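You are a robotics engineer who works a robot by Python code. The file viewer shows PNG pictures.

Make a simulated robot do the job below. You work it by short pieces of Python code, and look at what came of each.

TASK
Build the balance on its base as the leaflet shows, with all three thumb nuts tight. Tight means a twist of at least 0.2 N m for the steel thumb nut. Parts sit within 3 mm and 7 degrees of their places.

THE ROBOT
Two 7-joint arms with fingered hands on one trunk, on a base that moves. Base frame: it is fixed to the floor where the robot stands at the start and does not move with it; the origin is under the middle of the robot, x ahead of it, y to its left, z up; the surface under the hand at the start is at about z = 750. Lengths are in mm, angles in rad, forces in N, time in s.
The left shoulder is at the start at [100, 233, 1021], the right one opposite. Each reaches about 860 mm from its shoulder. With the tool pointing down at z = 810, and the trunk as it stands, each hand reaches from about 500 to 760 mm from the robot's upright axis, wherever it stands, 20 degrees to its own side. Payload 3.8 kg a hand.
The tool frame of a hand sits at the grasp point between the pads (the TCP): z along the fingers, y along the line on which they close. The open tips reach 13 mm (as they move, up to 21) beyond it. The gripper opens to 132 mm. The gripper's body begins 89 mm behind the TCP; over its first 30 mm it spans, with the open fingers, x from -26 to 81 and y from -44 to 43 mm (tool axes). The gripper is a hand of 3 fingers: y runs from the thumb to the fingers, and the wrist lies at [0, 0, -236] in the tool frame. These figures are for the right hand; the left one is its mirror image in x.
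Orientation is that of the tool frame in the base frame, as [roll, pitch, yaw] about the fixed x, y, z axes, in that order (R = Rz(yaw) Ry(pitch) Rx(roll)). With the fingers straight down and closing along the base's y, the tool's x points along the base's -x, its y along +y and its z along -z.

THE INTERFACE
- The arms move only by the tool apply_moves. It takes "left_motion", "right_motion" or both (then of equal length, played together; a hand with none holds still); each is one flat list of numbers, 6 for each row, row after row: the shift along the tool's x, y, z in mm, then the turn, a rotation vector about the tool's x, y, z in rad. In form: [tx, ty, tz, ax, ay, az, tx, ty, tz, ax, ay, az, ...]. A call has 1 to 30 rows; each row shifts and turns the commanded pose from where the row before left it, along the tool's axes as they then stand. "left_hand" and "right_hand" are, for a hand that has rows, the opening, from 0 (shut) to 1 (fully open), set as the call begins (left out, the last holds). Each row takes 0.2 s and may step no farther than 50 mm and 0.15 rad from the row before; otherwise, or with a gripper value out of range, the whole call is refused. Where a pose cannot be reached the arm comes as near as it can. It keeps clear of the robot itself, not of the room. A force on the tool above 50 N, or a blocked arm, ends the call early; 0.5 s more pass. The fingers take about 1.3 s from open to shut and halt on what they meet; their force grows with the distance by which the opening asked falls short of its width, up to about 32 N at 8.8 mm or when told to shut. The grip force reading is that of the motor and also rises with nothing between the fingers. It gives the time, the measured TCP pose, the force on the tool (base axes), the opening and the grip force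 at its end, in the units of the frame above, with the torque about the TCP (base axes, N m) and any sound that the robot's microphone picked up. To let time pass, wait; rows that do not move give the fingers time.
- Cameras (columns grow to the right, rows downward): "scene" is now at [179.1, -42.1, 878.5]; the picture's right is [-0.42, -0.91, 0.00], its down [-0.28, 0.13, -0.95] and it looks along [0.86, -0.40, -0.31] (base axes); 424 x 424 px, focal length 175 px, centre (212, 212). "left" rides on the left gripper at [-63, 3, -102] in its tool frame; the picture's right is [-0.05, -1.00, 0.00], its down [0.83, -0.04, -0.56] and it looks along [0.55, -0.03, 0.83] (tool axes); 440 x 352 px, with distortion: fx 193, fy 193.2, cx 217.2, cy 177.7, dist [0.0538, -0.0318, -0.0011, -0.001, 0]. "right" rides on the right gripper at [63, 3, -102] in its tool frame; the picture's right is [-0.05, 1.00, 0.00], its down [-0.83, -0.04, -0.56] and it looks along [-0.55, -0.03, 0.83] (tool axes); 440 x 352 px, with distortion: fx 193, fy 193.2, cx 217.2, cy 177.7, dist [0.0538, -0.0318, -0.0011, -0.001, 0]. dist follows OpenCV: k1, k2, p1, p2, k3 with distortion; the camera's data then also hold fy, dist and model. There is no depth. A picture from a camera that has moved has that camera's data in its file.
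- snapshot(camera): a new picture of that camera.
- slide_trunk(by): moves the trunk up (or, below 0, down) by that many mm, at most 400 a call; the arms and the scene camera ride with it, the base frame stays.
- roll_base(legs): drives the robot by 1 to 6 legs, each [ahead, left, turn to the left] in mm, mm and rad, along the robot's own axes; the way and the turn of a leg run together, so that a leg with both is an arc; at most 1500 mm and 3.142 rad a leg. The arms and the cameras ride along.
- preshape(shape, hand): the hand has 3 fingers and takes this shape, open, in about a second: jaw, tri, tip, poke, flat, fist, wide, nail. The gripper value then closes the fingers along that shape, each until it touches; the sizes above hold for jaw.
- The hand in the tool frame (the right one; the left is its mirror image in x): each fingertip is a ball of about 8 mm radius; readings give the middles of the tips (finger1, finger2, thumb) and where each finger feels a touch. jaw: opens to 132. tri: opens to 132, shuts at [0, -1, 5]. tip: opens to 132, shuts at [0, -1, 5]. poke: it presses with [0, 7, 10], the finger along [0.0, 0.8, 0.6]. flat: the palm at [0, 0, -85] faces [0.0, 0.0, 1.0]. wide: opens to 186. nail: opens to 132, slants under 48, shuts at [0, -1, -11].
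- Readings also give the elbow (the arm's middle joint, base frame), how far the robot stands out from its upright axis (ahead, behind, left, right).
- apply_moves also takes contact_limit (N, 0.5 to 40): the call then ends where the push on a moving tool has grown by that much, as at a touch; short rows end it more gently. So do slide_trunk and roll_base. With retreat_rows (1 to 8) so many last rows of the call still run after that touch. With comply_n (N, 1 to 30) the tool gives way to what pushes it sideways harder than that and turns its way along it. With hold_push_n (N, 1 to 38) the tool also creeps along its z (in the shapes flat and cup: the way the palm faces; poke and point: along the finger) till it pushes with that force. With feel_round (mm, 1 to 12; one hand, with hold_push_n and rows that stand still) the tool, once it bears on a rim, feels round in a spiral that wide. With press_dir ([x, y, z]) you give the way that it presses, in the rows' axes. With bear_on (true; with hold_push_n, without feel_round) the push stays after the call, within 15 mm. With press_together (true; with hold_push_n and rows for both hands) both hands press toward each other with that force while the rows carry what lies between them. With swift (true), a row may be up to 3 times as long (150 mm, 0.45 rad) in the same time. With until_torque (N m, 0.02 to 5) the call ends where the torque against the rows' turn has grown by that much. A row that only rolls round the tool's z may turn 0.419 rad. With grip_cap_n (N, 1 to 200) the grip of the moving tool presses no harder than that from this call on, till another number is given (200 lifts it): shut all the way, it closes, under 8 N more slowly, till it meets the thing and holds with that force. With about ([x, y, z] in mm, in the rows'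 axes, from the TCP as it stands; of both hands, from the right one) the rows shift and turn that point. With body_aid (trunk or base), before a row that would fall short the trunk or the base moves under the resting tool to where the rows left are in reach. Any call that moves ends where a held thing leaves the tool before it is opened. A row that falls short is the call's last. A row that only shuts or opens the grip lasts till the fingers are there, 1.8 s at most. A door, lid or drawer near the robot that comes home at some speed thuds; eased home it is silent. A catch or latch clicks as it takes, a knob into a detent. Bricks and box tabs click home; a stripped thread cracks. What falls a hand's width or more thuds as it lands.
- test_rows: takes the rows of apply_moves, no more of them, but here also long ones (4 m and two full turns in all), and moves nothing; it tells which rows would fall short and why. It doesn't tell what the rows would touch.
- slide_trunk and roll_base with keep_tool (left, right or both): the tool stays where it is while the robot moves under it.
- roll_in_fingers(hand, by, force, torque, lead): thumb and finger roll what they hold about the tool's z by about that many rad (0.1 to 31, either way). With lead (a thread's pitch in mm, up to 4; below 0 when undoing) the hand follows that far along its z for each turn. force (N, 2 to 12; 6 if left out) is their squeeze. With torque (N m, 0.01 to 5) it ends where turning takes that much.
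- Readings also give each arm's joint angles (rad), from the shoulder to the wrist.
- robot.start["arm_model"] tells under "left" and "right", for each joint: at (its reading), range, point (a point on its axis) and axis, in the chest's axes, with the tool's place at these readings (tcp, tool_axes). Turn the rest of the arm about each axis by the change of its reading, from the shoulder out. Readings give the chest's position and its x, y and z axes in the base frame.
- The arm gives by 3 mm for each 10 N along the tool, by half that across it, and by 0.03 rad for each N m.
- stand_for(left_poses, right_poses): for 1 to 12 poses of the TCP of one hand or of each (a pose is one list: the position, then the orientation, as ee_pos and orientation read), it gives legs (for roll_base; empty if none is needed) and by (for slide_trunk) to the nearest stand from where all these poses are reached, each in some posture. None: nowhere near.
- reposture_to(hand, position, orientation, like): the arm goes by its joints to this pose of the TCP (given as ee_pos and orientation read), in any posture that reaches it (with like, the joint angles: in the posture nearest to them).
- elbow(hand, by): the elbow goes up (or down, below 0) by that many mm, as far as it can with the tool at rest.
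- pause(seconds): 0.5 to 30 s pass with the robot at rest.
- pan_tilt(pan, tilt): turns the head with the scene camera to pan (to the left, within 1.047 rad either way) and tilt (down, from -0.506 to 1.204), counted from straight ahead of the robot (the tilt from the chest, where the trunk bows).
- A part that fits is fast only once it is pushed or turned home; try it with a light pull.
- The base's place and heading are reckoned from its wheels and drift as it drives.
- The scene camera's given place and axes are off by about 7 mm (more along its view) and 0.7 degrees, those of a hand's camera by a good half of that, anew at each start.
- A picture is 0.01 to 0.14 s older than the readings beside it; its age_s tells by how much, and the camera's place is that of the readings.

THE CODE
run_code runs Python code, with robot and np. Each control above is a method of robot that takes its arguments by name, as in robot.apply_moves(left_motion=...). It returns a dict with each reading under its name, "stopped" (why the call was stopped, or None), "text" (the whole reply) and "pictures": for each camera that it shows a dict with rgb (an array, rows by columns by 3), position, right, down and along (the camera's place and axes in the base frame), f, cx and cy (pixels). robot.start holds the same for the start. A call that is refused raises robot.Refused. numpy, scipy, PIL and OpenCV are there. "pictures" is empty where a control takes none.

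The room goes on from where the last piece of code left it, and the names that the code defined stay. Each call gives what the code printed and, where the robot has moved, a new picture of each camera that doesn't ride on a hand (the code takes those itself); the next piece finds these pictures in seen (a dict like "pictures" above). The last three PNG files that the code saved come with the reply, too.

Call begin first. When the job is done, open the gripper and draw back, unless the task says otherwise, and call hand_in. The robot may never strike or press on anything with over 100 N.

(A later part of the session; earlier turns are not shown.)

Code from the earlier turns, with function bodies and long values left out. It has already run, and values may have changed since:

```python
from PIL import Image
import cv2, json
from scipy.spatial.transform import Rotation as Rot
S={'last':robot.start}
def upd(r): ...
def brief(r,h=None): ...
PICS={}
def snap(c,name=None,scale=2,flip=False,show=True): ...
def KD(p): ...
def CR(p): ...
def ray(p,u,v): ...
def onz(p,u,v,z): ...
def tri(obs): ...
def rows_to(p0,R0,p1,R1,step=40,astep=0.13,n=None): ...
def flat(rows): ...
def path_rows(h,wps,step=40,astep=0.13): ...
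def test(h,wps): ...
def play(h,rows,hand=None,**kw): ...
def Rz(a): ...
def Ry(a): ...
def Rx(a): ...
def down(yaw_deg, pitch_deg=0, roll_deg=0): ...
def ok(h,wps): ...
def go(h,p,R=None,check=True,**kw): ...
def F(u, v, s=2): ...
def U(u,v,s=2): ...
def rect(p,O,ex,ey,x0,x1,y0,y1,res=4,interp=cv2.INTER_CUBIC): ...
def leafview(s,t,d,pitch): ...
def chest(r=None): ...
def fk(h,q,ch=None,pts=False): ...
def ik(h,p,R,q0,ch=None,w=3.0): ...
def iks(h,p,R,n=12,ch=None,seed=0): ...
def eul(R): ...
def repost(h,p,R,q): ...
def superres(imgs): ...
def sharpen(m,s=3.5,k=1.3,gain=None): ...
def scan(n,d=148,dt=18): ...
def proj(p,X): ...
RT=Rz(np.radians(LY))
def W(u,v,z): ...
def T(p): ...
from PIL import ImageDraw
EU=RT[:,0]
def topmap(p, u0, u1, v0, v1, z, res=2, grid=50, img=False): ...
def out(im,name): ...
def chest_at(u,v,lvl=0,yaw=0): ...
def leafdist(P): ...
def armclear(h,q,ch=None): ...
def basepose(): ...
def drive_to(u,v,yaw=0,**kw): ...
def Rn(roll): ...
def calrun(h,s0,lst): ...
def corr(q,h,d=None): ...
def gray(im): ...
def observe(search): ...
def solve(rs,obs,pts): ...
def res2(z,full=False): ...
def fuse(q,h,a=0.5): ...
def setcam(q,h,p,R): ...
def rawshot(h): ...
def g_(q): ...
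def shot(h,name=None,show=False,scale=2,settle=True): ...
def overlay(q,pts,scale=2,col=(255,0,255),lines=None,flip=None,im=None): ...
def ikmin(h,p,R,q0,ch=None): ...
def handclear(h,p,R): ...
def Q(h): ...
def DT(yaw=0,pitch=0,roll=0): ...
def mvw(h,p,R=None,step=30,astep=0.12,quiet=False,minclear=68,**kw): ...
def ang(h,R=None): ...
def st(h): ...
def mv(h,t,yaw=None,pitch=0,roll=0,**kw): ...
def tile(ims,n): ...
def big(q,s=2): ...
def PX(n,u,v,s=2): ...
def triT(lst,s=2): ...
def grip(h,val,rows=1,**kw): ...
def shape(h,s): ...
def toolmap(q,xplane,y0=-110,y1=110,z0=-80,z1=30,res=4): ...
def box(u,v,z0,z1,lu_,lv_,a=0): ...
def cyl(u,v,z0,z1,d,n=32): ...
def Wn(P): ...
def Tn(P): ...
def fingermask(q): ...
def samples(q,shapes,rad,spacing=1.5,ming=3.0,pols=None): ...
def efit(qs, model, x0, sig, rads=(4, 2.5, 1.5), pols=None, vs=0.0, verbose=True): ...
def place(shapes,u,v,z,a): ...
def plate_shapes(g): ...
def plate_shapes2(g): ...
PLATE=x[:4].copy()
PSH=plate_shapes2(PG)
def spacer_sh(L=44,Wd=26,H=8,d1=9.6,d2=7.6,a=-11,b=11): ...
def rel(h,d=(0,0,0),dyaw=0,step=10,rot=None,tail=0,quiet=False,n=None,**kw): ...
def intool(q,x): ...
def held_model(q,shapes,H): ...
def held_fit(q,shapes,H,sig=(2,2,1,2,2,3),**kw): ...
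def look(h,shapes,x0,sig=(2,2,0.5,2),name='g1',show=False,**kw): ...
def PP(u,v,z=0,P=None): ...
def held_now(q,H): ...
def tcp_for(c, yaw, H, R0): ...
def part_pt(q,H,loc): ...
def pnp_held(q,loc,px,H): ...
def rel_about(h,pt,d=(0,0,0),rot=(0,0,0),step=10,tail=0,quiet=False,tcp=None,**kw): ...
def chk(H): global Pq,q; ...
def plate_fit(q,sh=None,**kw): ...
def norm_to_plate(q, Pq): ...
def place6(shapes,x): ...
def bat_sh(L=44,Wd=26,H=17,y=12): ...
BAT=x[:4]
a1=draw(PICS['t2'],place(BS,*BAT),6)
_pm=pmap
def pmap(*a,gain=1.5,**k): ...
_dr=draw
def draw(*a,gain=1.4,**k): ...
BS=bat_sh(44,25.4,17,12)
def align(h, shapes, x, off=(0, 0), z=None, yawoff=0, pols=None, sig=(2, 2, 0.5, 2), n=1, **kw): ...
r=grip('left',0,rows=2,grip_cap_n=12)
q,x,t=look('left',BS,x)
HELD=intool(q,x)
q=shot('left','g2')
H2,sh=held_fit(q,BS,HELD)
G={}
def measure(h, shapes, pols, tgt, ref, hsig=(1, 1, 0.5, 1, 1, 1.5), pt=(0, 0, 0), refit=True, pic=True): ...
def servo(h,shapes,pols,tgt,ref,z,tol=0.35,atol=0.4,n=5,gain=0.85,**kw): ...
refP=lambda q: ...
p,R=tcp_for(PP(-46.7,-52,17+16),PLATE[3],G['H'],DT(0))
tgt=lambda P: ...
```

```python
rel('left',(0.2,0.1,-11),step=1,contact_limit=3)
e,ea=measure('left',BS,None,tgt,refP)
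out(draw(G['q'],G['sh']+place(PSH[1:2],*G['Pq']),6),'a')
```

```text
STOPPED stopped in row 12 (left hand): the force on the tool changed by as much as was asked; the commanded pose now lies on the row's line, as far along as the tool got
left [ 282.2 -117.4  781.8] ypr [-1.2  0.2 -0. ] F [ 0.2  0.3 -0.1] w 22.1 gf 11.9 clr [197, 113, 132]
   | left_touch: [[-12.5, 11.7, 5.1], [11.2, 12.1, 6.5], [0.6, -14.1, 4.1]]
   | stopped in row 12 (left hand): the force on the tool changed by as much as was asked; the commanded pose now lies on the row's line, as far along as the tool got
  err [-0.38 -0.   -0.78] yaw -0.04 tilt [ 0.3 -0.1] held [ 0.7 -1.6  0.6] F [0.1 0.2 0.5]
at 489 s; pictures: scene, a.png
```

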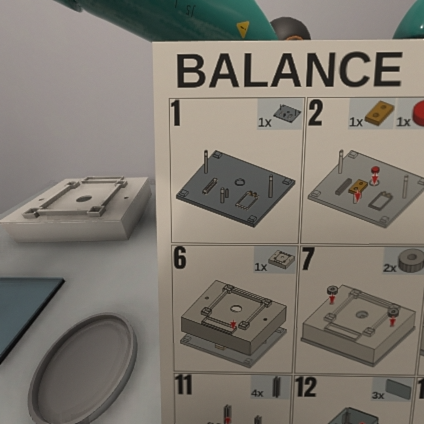

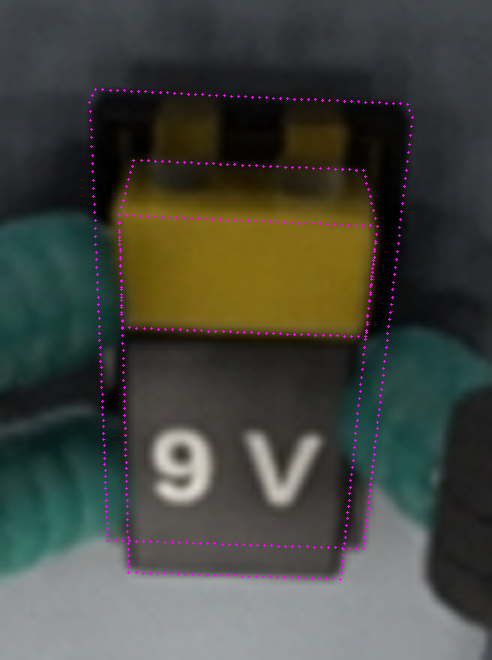

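```python
grip('left',32/132); rel('left',(0,0,85),step=12)
q=shot('left','m'); Pq=refP(q); x=efit([q],lambda x:place(BS,*x),[*PP(-46.7,-52,17,Pq),Pq[3]],[2,2,0.5,2]); print(x[:3]-PP(-46.7,-52,17,Pq))
mv('left',(290,0,920),0); mv('left',(280,230,950),0)
grip('right',0.5)
mv('right',(310,-480,900),0); mv('right',(300,-505,850),0); shot('right','p1',show=True)
mv('right',(305,-520,840),60); shot('right','p2',show=True)
mv('right',(300,-470,850),-50); shot('right','p3',show=True)
```

```text
left [ 282.3 -117.2  866.8] ypr [-1.2  0.3 -0.1] F [-0.4  0.6  0.8] w 31.1 gf 0.0 clr [231, 159, 134]
fit [ 280.91 -118.5   782.61    1.48] sd [0.14 0.09 0.37 0.32] n [138] rms 0.25 
[ 0.513 -0.499  0.09 ]
left [285.8  -1.3 922.3] ypr [0.3 0.1 0. ] F [-0.5  0.7  0.3] w 31.4 gf 0.0 clr [312, 203, 137]
left [282.  231.9 948.4] ypr [ 0.1 -0.2 -0.1] F [-0.6 -0.6  0.3] w 31.4 gf 0.1 clr [353, 321, 269]
right [ 309.2 -480.5  898.7] ypr [0.3 0.2 0. ] F [-0.4 -0.4  0.1] w 65.5 gf 0.0 clr [246, 187, 173]
right [ 299.5 -506.1  849.9] ypr [-0.2 -0.1 -0. ] F [-0.1  0.2  0. ] w 65.5 gf 0.0 clr [243, 166, 174]
right [ 306.5 -518.3  841.8] ypr [59.8 -0.1  0.1] F [ 0.3 -0.1  0.4] w 65.5 gf 0.1 clr [238, 169, 186]
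right [ 299.1 -469.5  850.5] ypr [-50.    0.1  -0.2] F [0.3 0.3 0.1] w 65.5 gf 0.0 clr [241, 153, 157]
at 507 s; pictures: scene, p1.png, p2.png, p3.png
```

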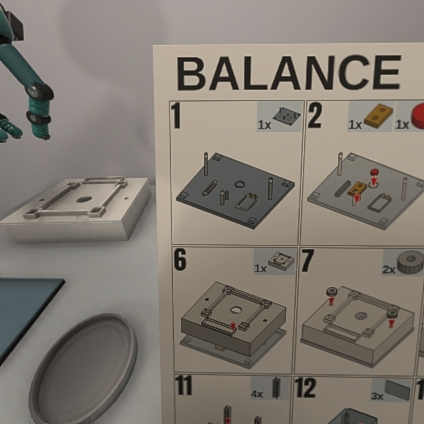

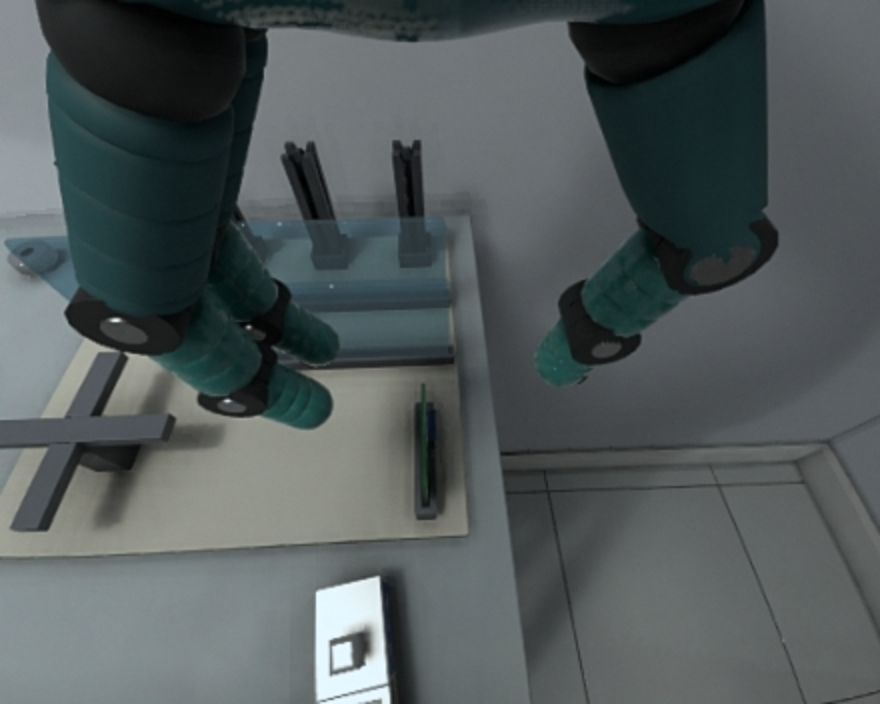

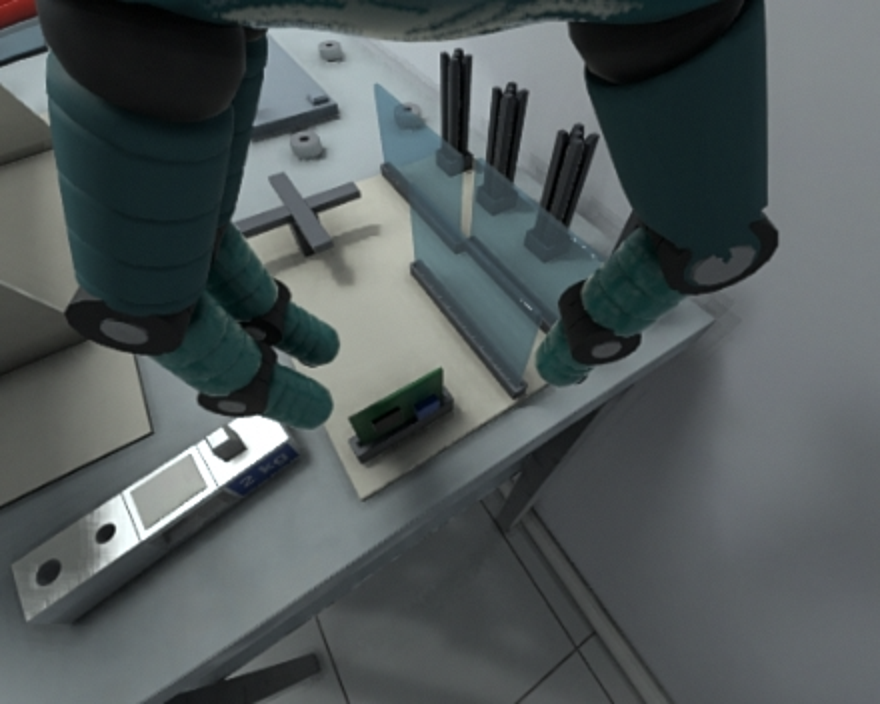

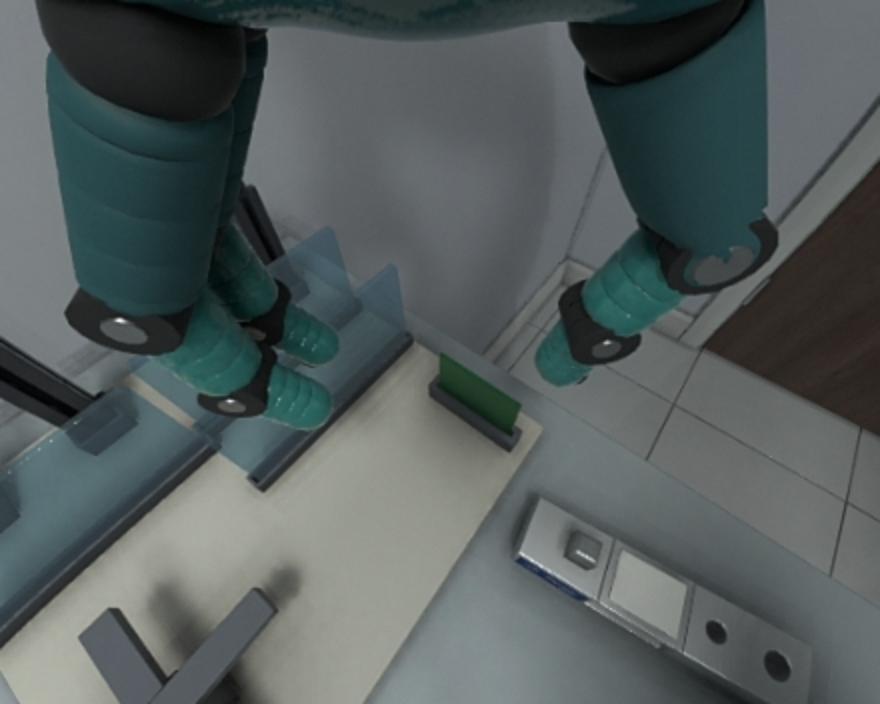

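```python
for nm,l in dict(pcbfar=[('p1',423,383),('p2',442,368),('p3',440,353)],pcbnear=[('p2',349,418),('p3',521,404)],lcFL=[('p1',316,591),('p3',515,555)],lcFR=[('p1',380,576),('p3',540,497),('p2',291,437)],
 lcNR=[('p2',29,622),('p3',812,650)],big=[('p2',49,572),('p3',778,666)],small=[('p2',106,533),('p3',716,632)],peg=[('p1',345,655),('p2',222,437),('p3',584,550)],
 rackFR=[('p1',468,535),('p2',362,498),('p3',543,427)],crossR=[('p1',171,415),('p2',313,253),('p3',254,588)],pane3R=[('p1',444,279),('p3',392,264)],pane2R=[('p1',443,217),('p3',329,227)],post3=[('p1',302,150),('p2',576,134)],pane1L=[('p1',6,240),('p2',376,85)]).items():
    print(nm,*triT(l))
out(tile([cv2.resize(np.clip(big(PICS[n],1)[a:b,c:d]*2.,0,255).astype(np.uint8),None,fx=7,fy=7,interpolation=cv2.INTER_CUBIC) for n,a,b,c,d in [('p1',180,270,185,245),('p2',175,245,160,240),('p3',165,235,200,275)]],3),'a')
```

```text
pcbfar [ 320.4 -500.2  798.9] [0.3, 0.4, 0.5]
pcbnear [ 274.9 -500.1  800.5] [0.2, 0.2]
lcFL [ 244.2 -453.4  769.4] [0.6, 0.6]
lcFR [ 247.7 -479.6  772.3] [0.8, 0.3, 0.6]
lcNR [ 138.7 -493.8  771.4] [0.1, 0.1]
big [ 149.4 -480.4  773.3] [0.0, 0.0]
small [ 171.1 -477.3  773.1] [0.1, 0.1]
peg [ 224.4 -469.3  783.5] [1.0, 0.6, 0.6]
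rackFR [ 262.9 -517.9  756.2] [1.0, 0.3, 0.7]
crossR [ 310.2 -386.7  792.8] [3.5, 8.5, 5.3]
pane3R [ 358.  -511.8  827.5] [0.0, 0.0]
pane2R [ 403.2 -513.7  825.6] [0.4, 0.4]
post3 [ 443.6 -439.9  840.1] [0.4, 0.4]
pane1L [ 399.7 -293.9  822.9] [0.9, 0.9]
at 507 s; pictures: a.png
```

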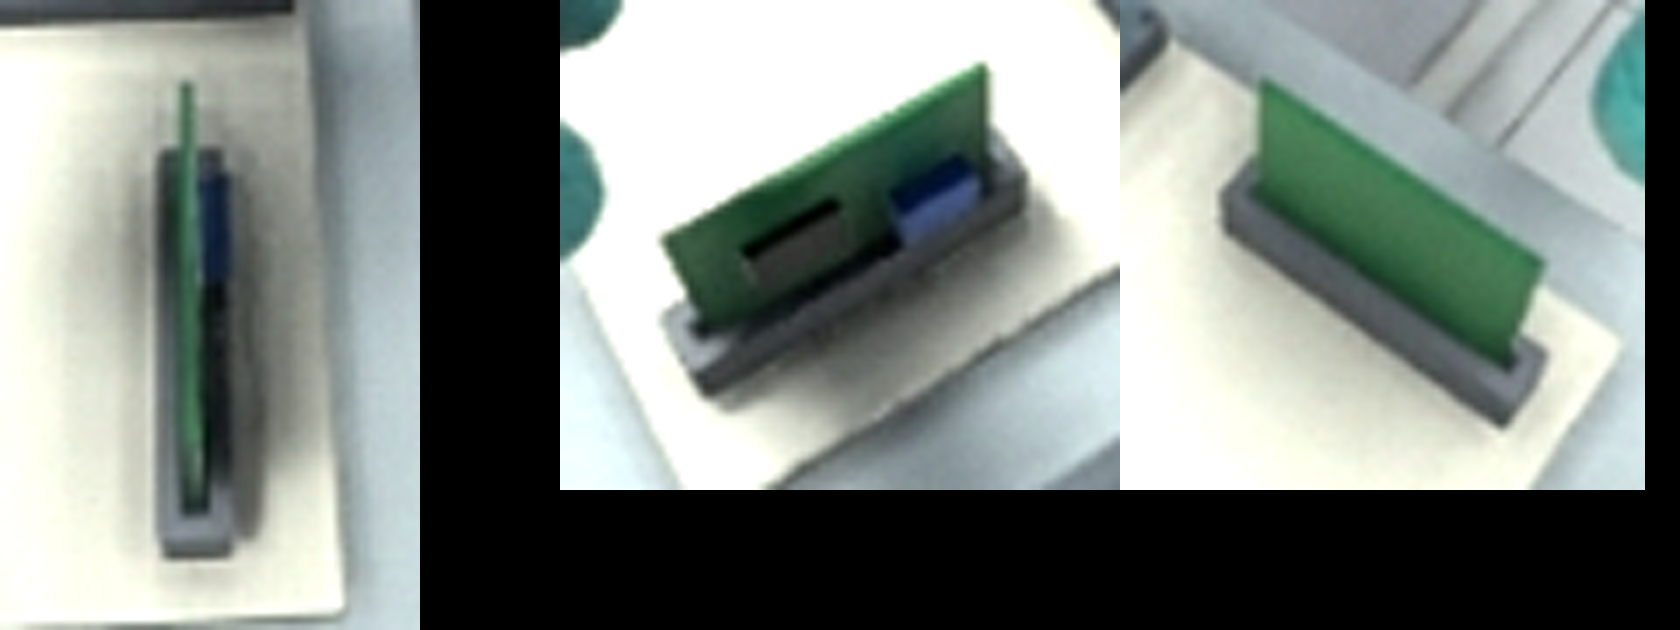

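```python
qs=[PICS[n] for n in('p1','p2','p3')]
GP=(1,-1.6,0.6)
def m(x):
    u,v,z,a,rx,L,T_,H,hu,hv,hz,hl,hw,hh,ha=x
    return place6([box(0,0,-H,0,L,T_)],np.array([u,v,z,a,rx,0]))+[box(hu,hv,hz-hh,hz,hl,hw,ha)]
x=efit(qs,m,[297.7,-500.1,799,0,0,46,1.8,32,297.7,-500,766,54,10,9,0],[2,2,2,3,3,2,.5,3,2,2,3,3,2,2,2],pols=[GP,None],vs=0.4,rads=(3,2,1.5,1.2))
out(tile([draw(q,[P+o for P in m(x)],7,8,gain=2) for q,o in zip(qs,efit.off)],3),'a')
def vmap(q,v,u0,u1,z0,z1,res=10,gain=2.):
    im=rect(q,W(0,v,0),EU,np.array([0,0,1.]),u0,u1,z0,z1,res); im=Image.fromarray(np.clip(im*float(gain),0,255).astype(np.uint8)); d=ImageDraw.Draw(im)
    for u in range(u0,u1,5):
        d.text(((u-u0)*res-8,2),'%g'%u,fill=(255,255,0))
        for z in range(z0,z1,5): d.text((2,(z1-z)*res-5),'%g'%z,fill=(255,255,0)); d.ellipse([(u-u0)*res-1,(z1-z)*res-1,(u-u0)*res+1,(z1-z)*res+1],fill=(255,0,255))
    return np.array(im)
out(vmap(qs[1],x[1]-0.8,265,335,750,810),'b'); PCB=x[:4].copy()
```

```text
fit [ 297.7  -500.1   799.     -0.     -0.     46.      1.8    32.    297.37 -499.23  767.94   55.46   10.37   10.79   -0.75] sd [1.67 1.42 1.61 2.4  2.5  1.67 0.42 2.5  0.29 0.22 1.07 0.42 0.22 1.08 0.27] n [56, 47, 46] rms 0.16 [-0.2  0.3 -0.  -0.  -0.1 -0.   0.3 -0.2  0.1]
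at 507 s; pictures: a.png, b.png
```

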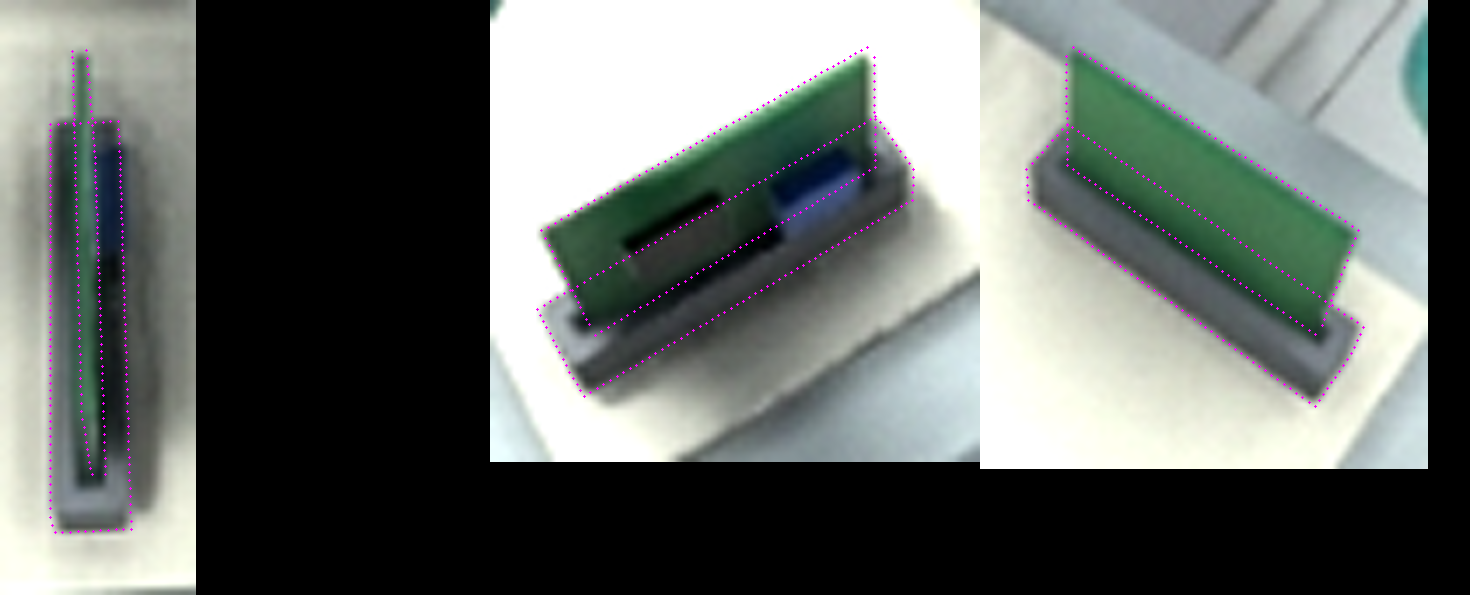

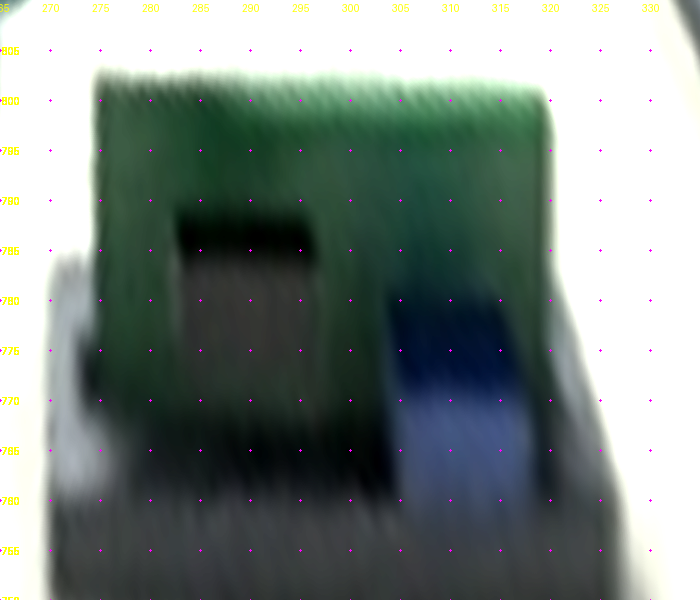

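```python
GP=(2,-1,1)
x=efit(qs,m,x,[2,2,2,3,3,2,.5,3,2,2,3,3,2,2,2],pols=[GP,None],vs=0.4,rads=(3,2,1.5,1.2)); PCB=x[:4].copy(); XP=x.copy()
PBS=[box(0,0,-30,0,x[5],x[6])]; 
grip('right',16/132)
mv('right',(300,-500,850),-0.5); mv('right',(PCB[0]+2.5,PCB[1]+0.5,822),-0.5)
HS=[box(*(x[8:10]-x[:2]),x[10]-x[13]-x[2],x[10]-x[2],x[11],x[12],x[14]-x[3])]
q,x,t=look('right',PBS+HS,PCB,pols=[GP,None],show=True); out(draw(q,place(PBS+HS,*x),7),'a')
```

```text
fit [ 297.2  -500.46  799.43    0.7     1.41   45.78    1.84   30.29  297.25 -499.23  768.7    55.22   10.32   11.7    -0.81] sd [0.97 0.45 1.39 1.18 1.63 1.52 0.29 2.03 0.27 0.22 0.89 0.37 0.26 0.91 0.28] n [63, 51, 45] rms 0.14 [-0.2  0.3 -0.  -0.  -0.1 -0.   0.3 -0.2  0.1]
right [ 299.1 -500.7  848.7] ypr [-0.2 -0.2  0.3] F [-0.2 -0.   0.2] w 17.5 gf 0.1 clr [242, 164, 171]
right [ 300.2 -499.6  823.8] ypr [-0.6 -0.  -0. ] F [ 0.2 -0.  -0.6] w 17.5 gf 0.1 clr [233, 152, 172]
fit [ 297.91 -499.9   799.41    0.52] sd [0.18 0.07 0.37 0.23] n [71] rms 0.15 
  tcp [ 300.6 -499.   823.4] part-tcp [ -2.7   -0.86 -24.02] yaw [-0.6   0.03 -0.02]
at 512 s; pictures: scene, g1.png, a.png
```

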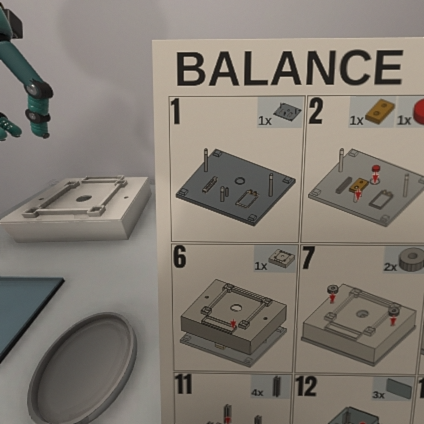

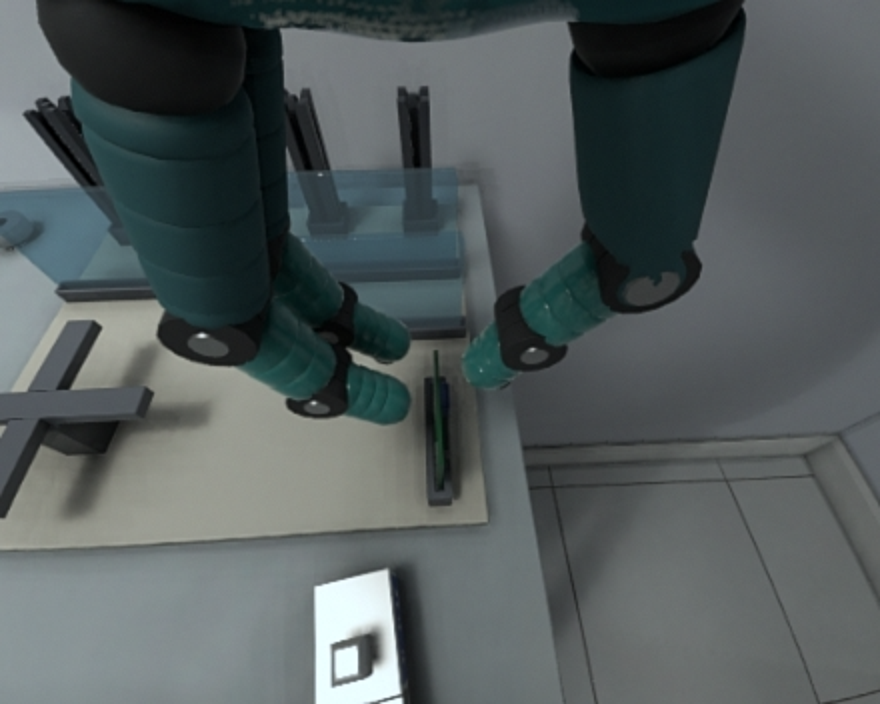

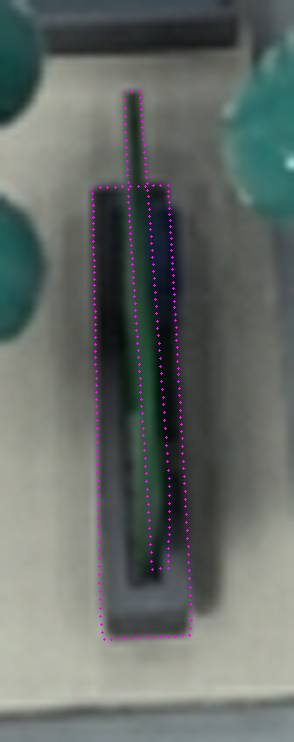

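```python
def fingermask(q):
    im=cv2.GaussianBlur(q['rgb'].astype(np.float32),(0,0),1); r_,g_,b_=im[...,0],im[...,1],im[...,2]
    m=((g_>r_*1.28+3)&(g_>b_*0.87)&(b_>g_*0.8)&(b_>r_*1.1)).astype(np.uint8)
    m=cv2.morphologyEx(m,cv2.MORPH_OPEN,np.ones((5,5),np.uint8)); m=cv2.morphologyEx(m,cv2.MORPH_CLOSE,np.ones((7,7),np.uint8))
    return cv2.dilate(m,np.ones((5,5),np.uint8))>0
for q_ in PICS.values(): q_.pop('fm',None)
qs=[PICS[n] for n in('p1','p2','p3','g1')]
x=efit(qs,m,[297.5,-500.3,799,-0.7,1.4,*XP[5:]],[2,2,2,3,3,2,.5,3,2,2,3,3,2,2,2],pols=[GP,None],vs=0.4,rads=(2,1.5,1.2)); PCB=x[:4].copy(); XP=x.copy()
PBS=[box(0,0,-30,0,x[5],x[6])]
t=T(qs[3]['tcp'][0]); c=x[:3]+efit.off[3]
rel('right',(c[0]+2.5-t[0],c[1]+0.6-t[1],c[2]-1.3-t[2]),step=5,contact_limit=3)
q=shot('right','g1'); out(draw(q,m(x),7,30),'a'); print(T(q['tcp'][0]))
```

```text
fit [ 297.46 -499.9   799.01   -0.57   -0.02   45.67    1.75   34.9   297.38 -499.06  769.23   55.1    10.18   11.98   -0.87] sd [0.24 0.19 0.49 0.22 0.53 0.24 0.16 1.   0.24 0.18 0.62 0.28 0.11 0.52 0.16] n [121, 145, 129, 147] rms 0.15 [-0.3  0.2 -0.  -0.2 -0.3 -0.2  0.2 -0.2  0.1  0.4  0.4  0.1]
right [ 299.3 -501.4  796.7] ypr [-0.7 -0.  -0. ] F [-0.1 -0.9  0.1] w 17.5 gf 0.1 clr [224, 140, 172]
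[ 299.556 -501.425  797.378]
at 514 s; pictures: scene, a.png
```

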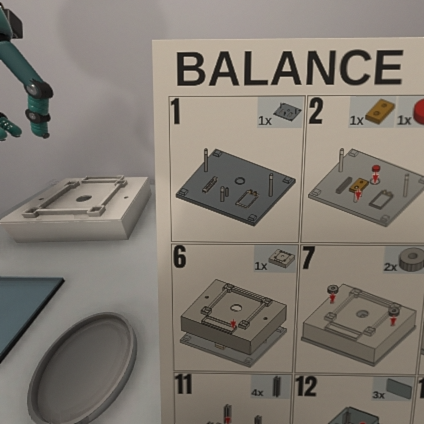

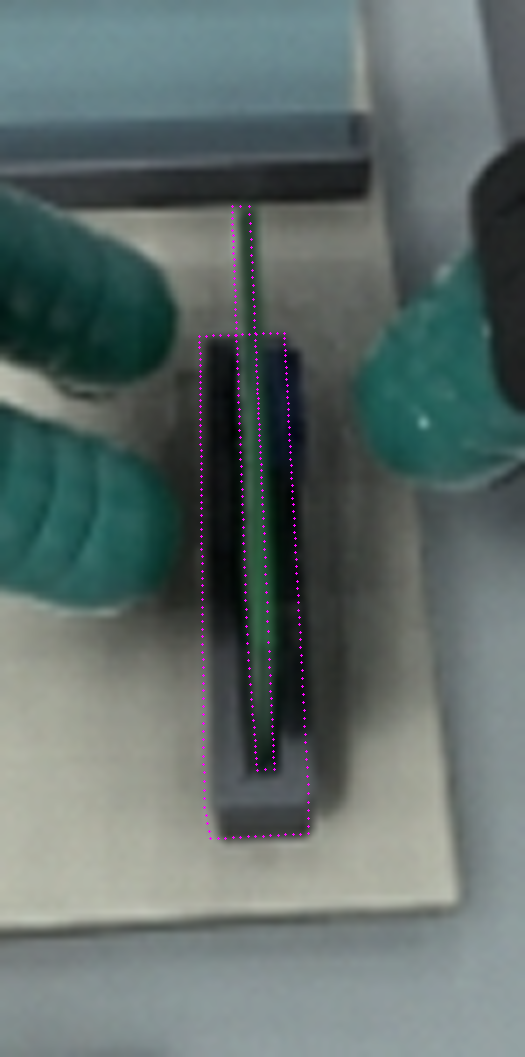

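```python
rel('right',(0,1.6,0),tail=1)
r=grip('right',0,grip_cap_n=7.5); r=grip('right',0,rows=2,grip_cap_n=12); st('right'); print(r['right_fingertips'])
q=shot('right','g1'); a1=draw(q,m(x),6,30)
HELD=intool(q,[*x[:3],x[3]]); print(HELD[0])
rel('right',(0,0,25),step=3,contact_limit=5)
q=shot('right','g2'); PBS=[box(0,0,-41,0,45.8,1.8)]
H2,sh=held_fit(q,PBS,HELD,sig=(1,2,0.5,4,1,2),pols=[GP],rads=(3,2,1.5)); out(tile([a1,draw(q,sh,6,30)],2),'a'); print(held_now(q,H2))
```

```text
right [ 300.4 -498.4  797.9] ypr [-0.7 -0.  -0. ] F [-0.8  0.7  0.1] w 17.5 gf 0.0 clr [223, 140, 172]
right [ 300.3 -498.1  797.9] ypr [-0.6 -0.  -0. ] F [0.2 0.4 0.2] w 0.0 gf 12.4 clr [223, 139, 172]
   | right_touch: [[12.5, -0.1, 5.3], [-12.4, -0.3, 4.9], [-0.4, -2.0, 3.5]]
[[11.9, 5.3, 5.2], [-12.1, 5.5, 5.0], [-0.3, -8.4, 3.1]]
[ 3.52  -1.554 -1.216]
right [ 300.5 -498.8  820.8] ypr [-0.6 -0.  -0. ] F [-0.6 -0.2  0.4] w 0.0 gf 11.9 clr [232, 151, 172]
   | right_touch: [[11.4, -0.4, 5.3], [-12.8, -0.4, 3.2], [-0.2, -2.0, 4.4]]
fit [-0.24 -1.69 -0.03 -5.86 -0.08 -0.39] sd [0.69 0.32 0.42 0.32 0.8  1.12] n [36] rms 0.21 
(array([ 297.155, -502.387,  822.138]), array([ 5.882, -0.146, -0.186]))
at 520 s; pictures: scene, a.png
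```

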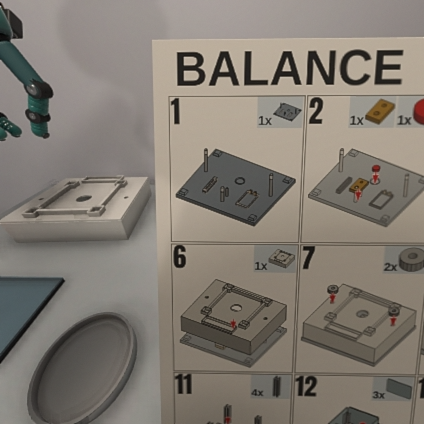

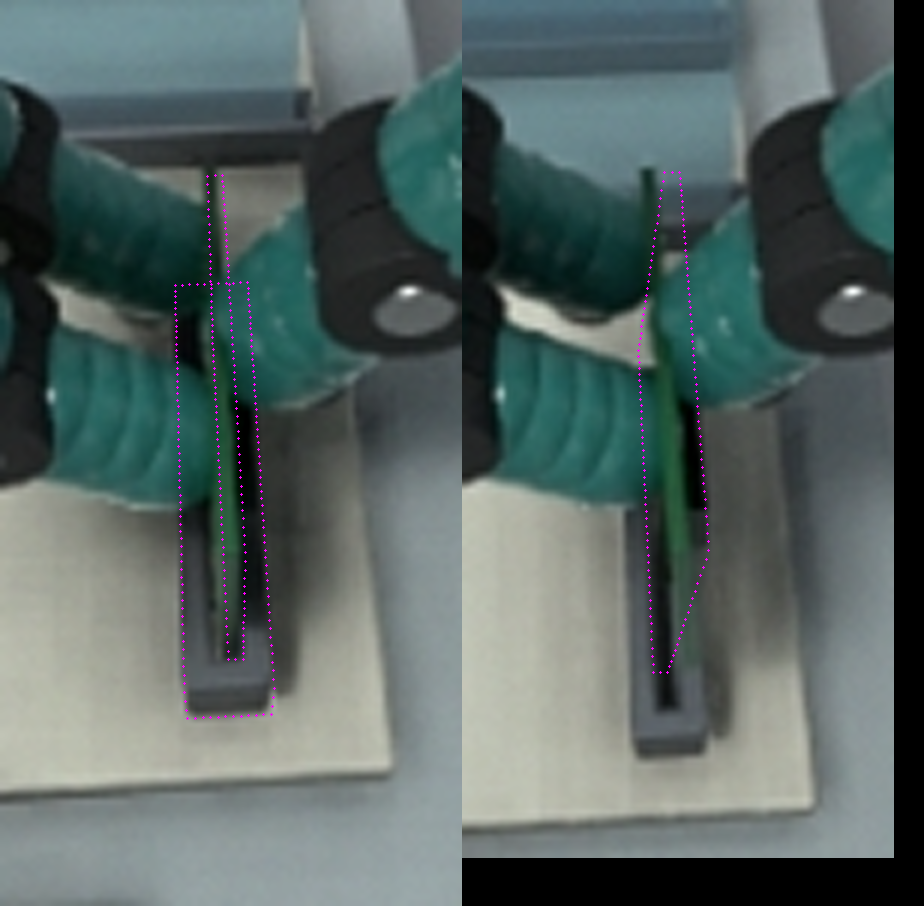

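```python
G['H']=HELD
mv('right',(300,-495,895),-0.6,step=20)
p,R=tcp_for(PP(-45,52,41+85),PLATE[3],G['H'],DT(0)); mvw('right',p,R,step=30)
p,R=tcp_for(PP(-45,52,41+22),PLATE[3],G['H'],DT(0)); mvw('right',p,R,step=15)
grip('left',1.0)
mv('left',(285,200,930),90,-25); mv('left',(285,150,860),90,-30)
ql=shot('left','o1',show=True); q=shot('right','g2')
sh=held_model(q,PBS,G['H'])(np.zeros(6))
out(tile([draw(q,sh,7,20,gain=1.8),draw(ql,sh,9,20,gain=1.8)[::-1,::-1]],2),'a')
```

```text
right [ 300.2 -496.   895.6] ypr [-0.6 -0.  -0. ] F [-0.3 -0.2  0.3] w 0.0 gf 12.1 clr [252, 188, 170]
   | right_touch: [[10.9, -0.4, 5.7], [-12.1, -0.4, 3.8], [0.2, -2.1, 4.3]]
right [289.3 -11.3 891.4] ypr [-0.6 -0.  -0.1] F [-0.5 -0.2 -0.8] w 0.0 gf 12.6 clr [170, 179, 139]
   | right_touch: [[11.5, 0.8, 4.1], [-12.1, 0.5, 4.6], [0.0, -2.2, 3.7]]
right [290.1 -13.9 827.4] ypr [-1.2 -0.2  0. ] F [ 0.3  0.1 -0.6] w 0.0 gf 12.0 clr [143, 143, 141]
   | right_touch: [[10.8, -0.1, 5.4], [-12.0, 0.8, 4.5], [-0.1, -1.3, 4.0]]
left [285.5 198.  927.8] ypr [ 90.1 -25.2   0.4] F [ 0.8 -0.9  0.6] w 131.7 gf 0.0 clr [354, 356, 274]
   | right_touch: [[11.1, 0.1, 4.9], [-12.9, 1.4, 3.8], [0.4, -1.6, 3.9]]
left [285.5 151.8 861. ] ypr [ 89.8 -29.9  -0. ] F [0. 0. 1.] w 131.7 gf 0.1 clr [347, 307, 250]
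   | right_touch: [[11.2, -0.6, 5.1], [-12.6, 0.7, 3.6], [0.1, -1.6, 3.5]]
at 534 s; pictures: scene, o1.png, a.png
```

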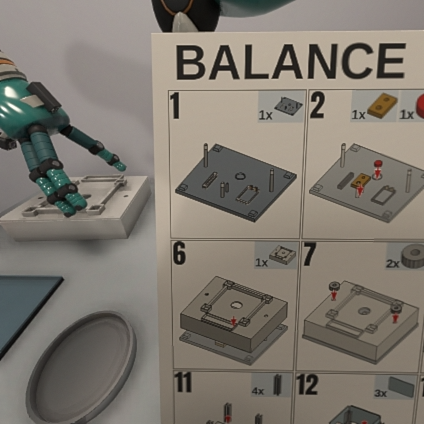

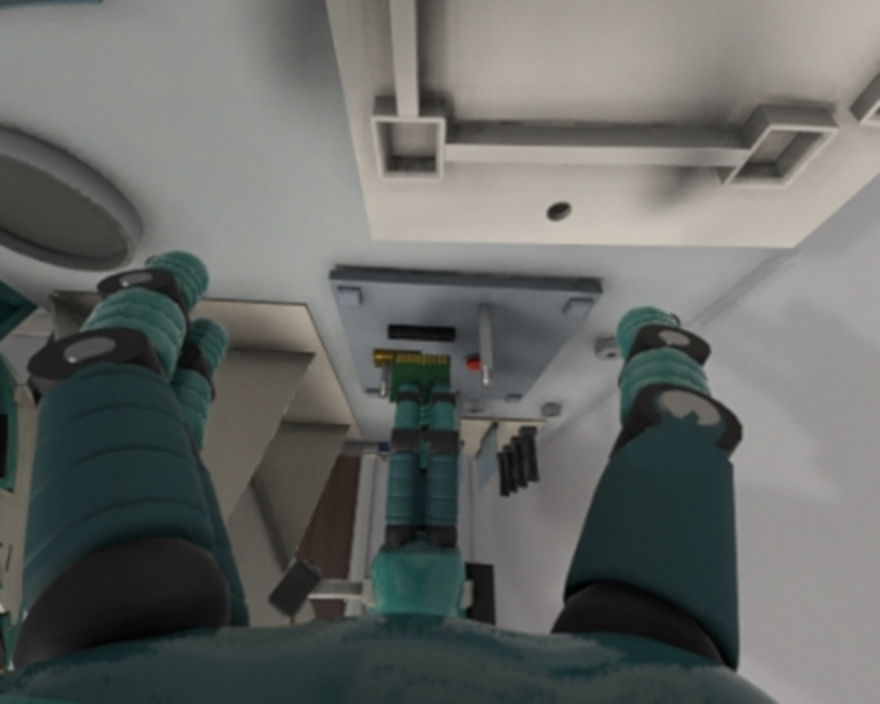

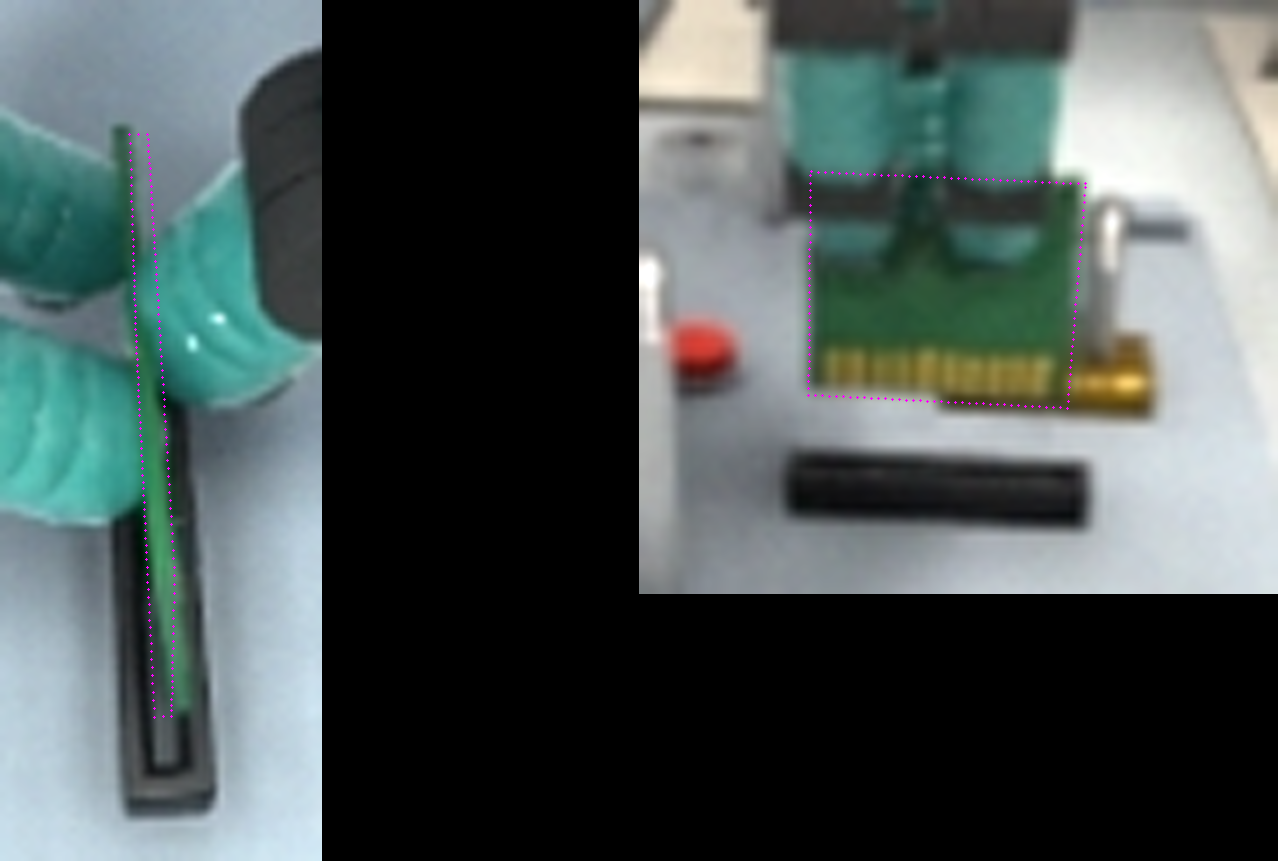

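```python
GP=(1,-2,1)
H0=(HELD[0]+np.array([-0.3,0.9,0]),Rot.from_rotvec([np.radians(4.3),0,0]).as_matrix()@HELD[1])
PBS=[box(0,0,-40.5,0,45.8,1.8)]
for sgn in (1,):
    H2,sh=held_fit(q,PBS,H0,sig=(1,1,0.5,3,1,2),pols=[GP],rads=(2,1.5,1.2))
Pq=refP(q); Pl=refP(ql); print(Pq,Pl)
print(held_now(q,H2),part_pt(q,H2,(0,0,-40.5))-PP(-45,52,0,Pq))
qln=norm_to_plate(ql,Pl); qn=norm_to_plate(q,Pq); shn=held_model(qn,PBS,H2)(np.zeros(6))
out(tile([draw(q,sh,7,20,gain=1.8),draw(qln,shn+place(PSH[:1],*PLATE),9,20,gain=1.8)[::-1,::-1]],2),'a')
```

```text
fit [-0.03 -0.11 -0.   -1.41  0.01 -1.11] sd [0.83 0.52 0.42 0.78 0.83 1.09] n [39] rms 0.09 
[327.514 -67.27  765.269  -0.765] [327.892 -63.146 765.74   -0.448]
(array([284.427, -13.96 , 828.38 ]), array([-2.771, -0.13 ,  0.008])) [ 1.307 -1.244 22.658]
at 534 s; pictures: a.png
```

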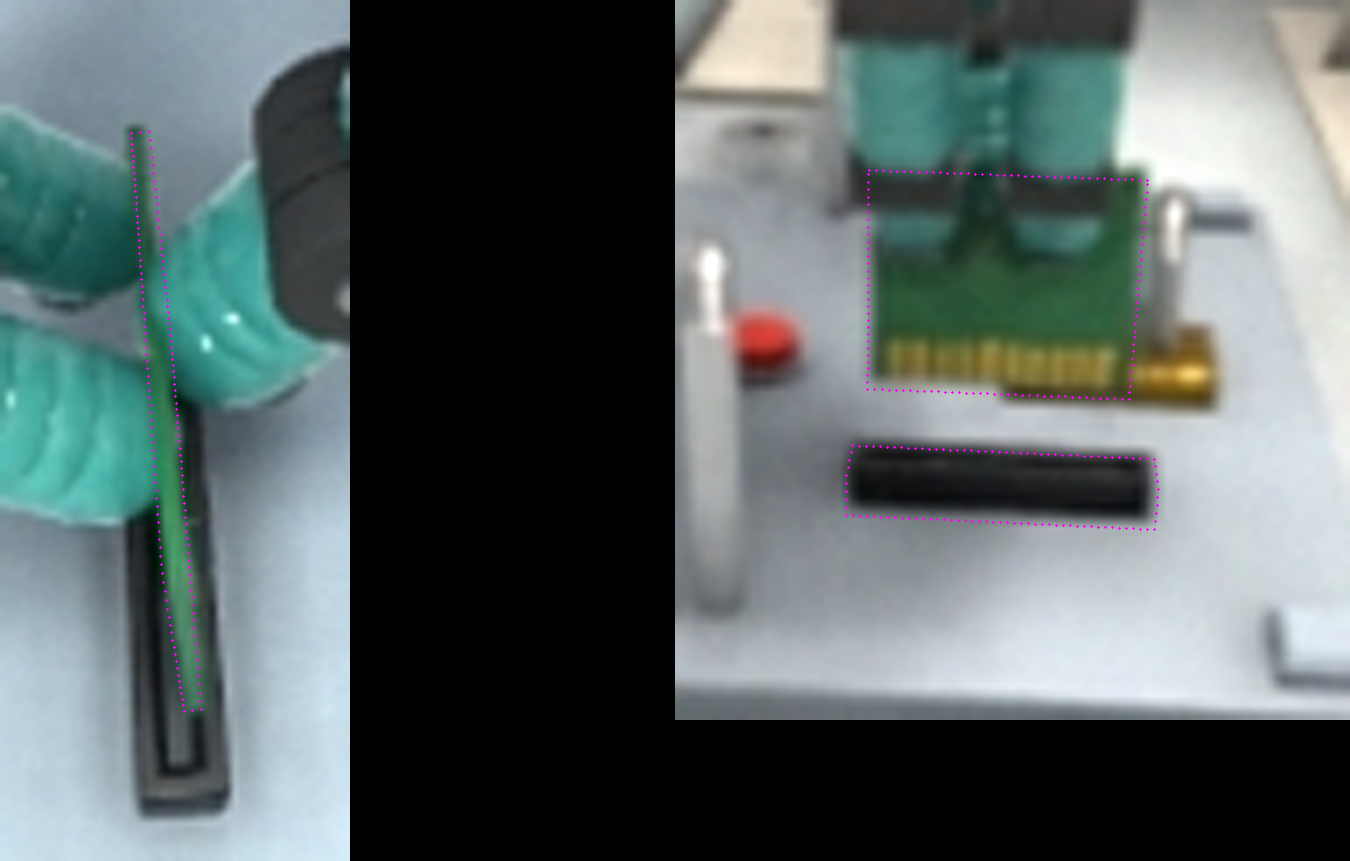

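```python
H2,sh=held_fit(q,PBS,H0,sig=(0.5,0.5,0.3,3,0.5,0.3),pols=[GP],rads=(2,1.5,1.2)); c,a=held_now(q,H2); print(c,a)
G['H']=H2
b=part_pt(q,H2,(0,0,-40.5)); e=b-PP(-45,52,0,Pq)
rel_about('right',b,(-e[0],-e[1],14-e[2]),(-a[0],0,Pq[3]-a[2]),tcp=q['tcp'],step=4)
tgt=lambda P:(PP(-45,52,0,P),P[3])
e,ea=servo('right',PBS,[GP],tgt,refP,11.5,pt=(0,0,-40.5),hsig=(0.3,0.5,0.3,2,0.3,0.3),tol=0.45,atol=0.5)
out(draw(G['q'],G['sh']+place(PSH[:1],*G['Pq']),7,20,gain=1.8),'a')
```

```text
fit [-0.01 -0.01 -0.   -1.17 -0.   -0.02] sd [0.42 0.4  0.25 0.75 0.42 0.25] n [39] rms 0.10 
[284.402 -13.858 828.379] [-3.01  -0.123 -1.078]
right [287.1 -13.2 818.2] ypr [-0.8 -0.   3.3] F [ 0.3  0.2 -0.2] w 0.0 gf 12.2 clr [132, 135, 139]
   | right_touch: [[11.3, 0.0, 3.9], [-11.8, 1.3, 4.0], [-1.3, -1.6, 4.4]]
  err [ 0.31  0.5  13.88] yaw 0.06 tilt [0.3 0. ] held [ 3.2 -0.7 -1.2] F [ 0.1 -0.3 -0.1]
  err [ 0.39  0.42 11.39] yaw 0.06 tilt [ 0.3 -0. ] held [ 3.2 -0.7 -1.2] F [ 0.2 -0.2 -0.2]
  err [ 0.32 -0.57 11.32] yaw 0.05 tilt [0.3 0. ] held [ 3.2 -0.7 -1.2] F [-0.5  0.2 -0.3]
  err [-0.61 -0.58 11.35] yaw 0.05 tilt [ 0.4 -0. ] held [ 3.2 -0.7 -1.2] F [-0.2 -0.  -0.1]
  err [ 0.4   0.39 11.36] yaw 0.05 tilt [0.3 0. ] held [ 3.2 -0.7 -1.2] F [-0.1  0.2 -0.2]
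at 540 s; pictures: scene, a.png
```

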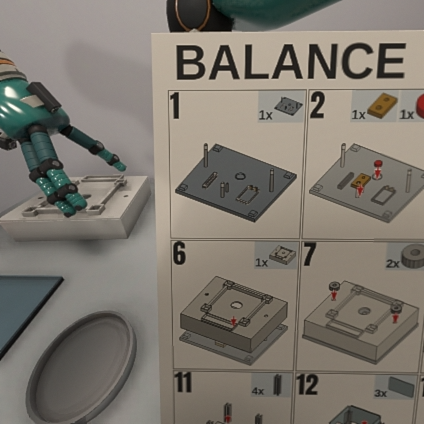

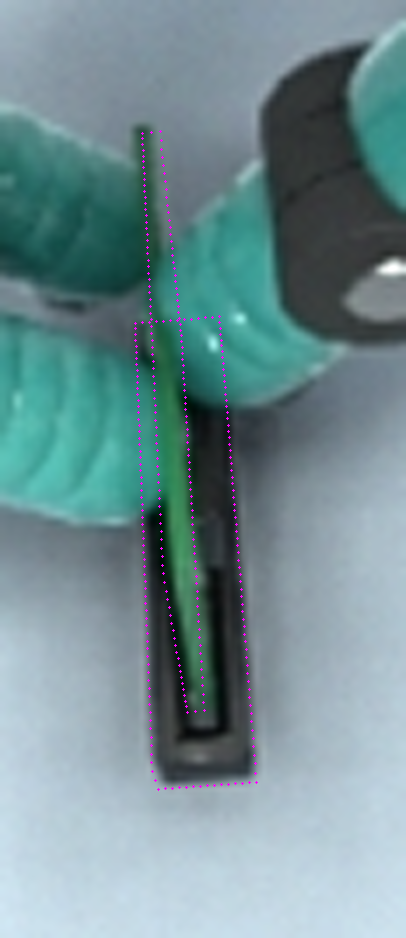

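```python
rel('right',(0,0.2,-15),step=1,contact_limit=3)
e,ea=measure('right',PBS,[GP],tgt,refP,pt=(0,0,-40.5),refit=False)
ql=shot('left','o1')
out(tile([draw(G['q'],G['sh']+place(PSH[:1],*G['Pq']),7,20,gain=1.8),draw(ql,G['sh'],9,20,gain=1.8)[::-1,::-1]],2),'a')
```

```text
STOPPED stopped in row 16 (right hand): the force on the tool changed by as much as was asked; the commanded pose now lies on the row's line, as far along as the tool got
right [287.4 -13.9 805.1] ypr [-0.8 -0.   3.3] F [ 0.6 -1.8  0.7] w 0.0 gf 11.9 clr [124, 128, 140]
   | right_touch: [[11.4, -0.3, 3.6], [-12.2, -0.2, 3.6], [0.4, -1.5, 3.9]]
   | heard: snap
   | stopped in row 16 (right hand): the force on the tool changed by as much as was asked; the commanded pose now lies on the row's line, as far along as the tool got
  err [ 0.47  0.28 -0.75] yaw -0.01 tilt [0.2 0. ] held [ 3.2 -0.7 -1.2] F [ 0.2 -1.5  1.4]
at 545 s; pictures: scene, a.png
```

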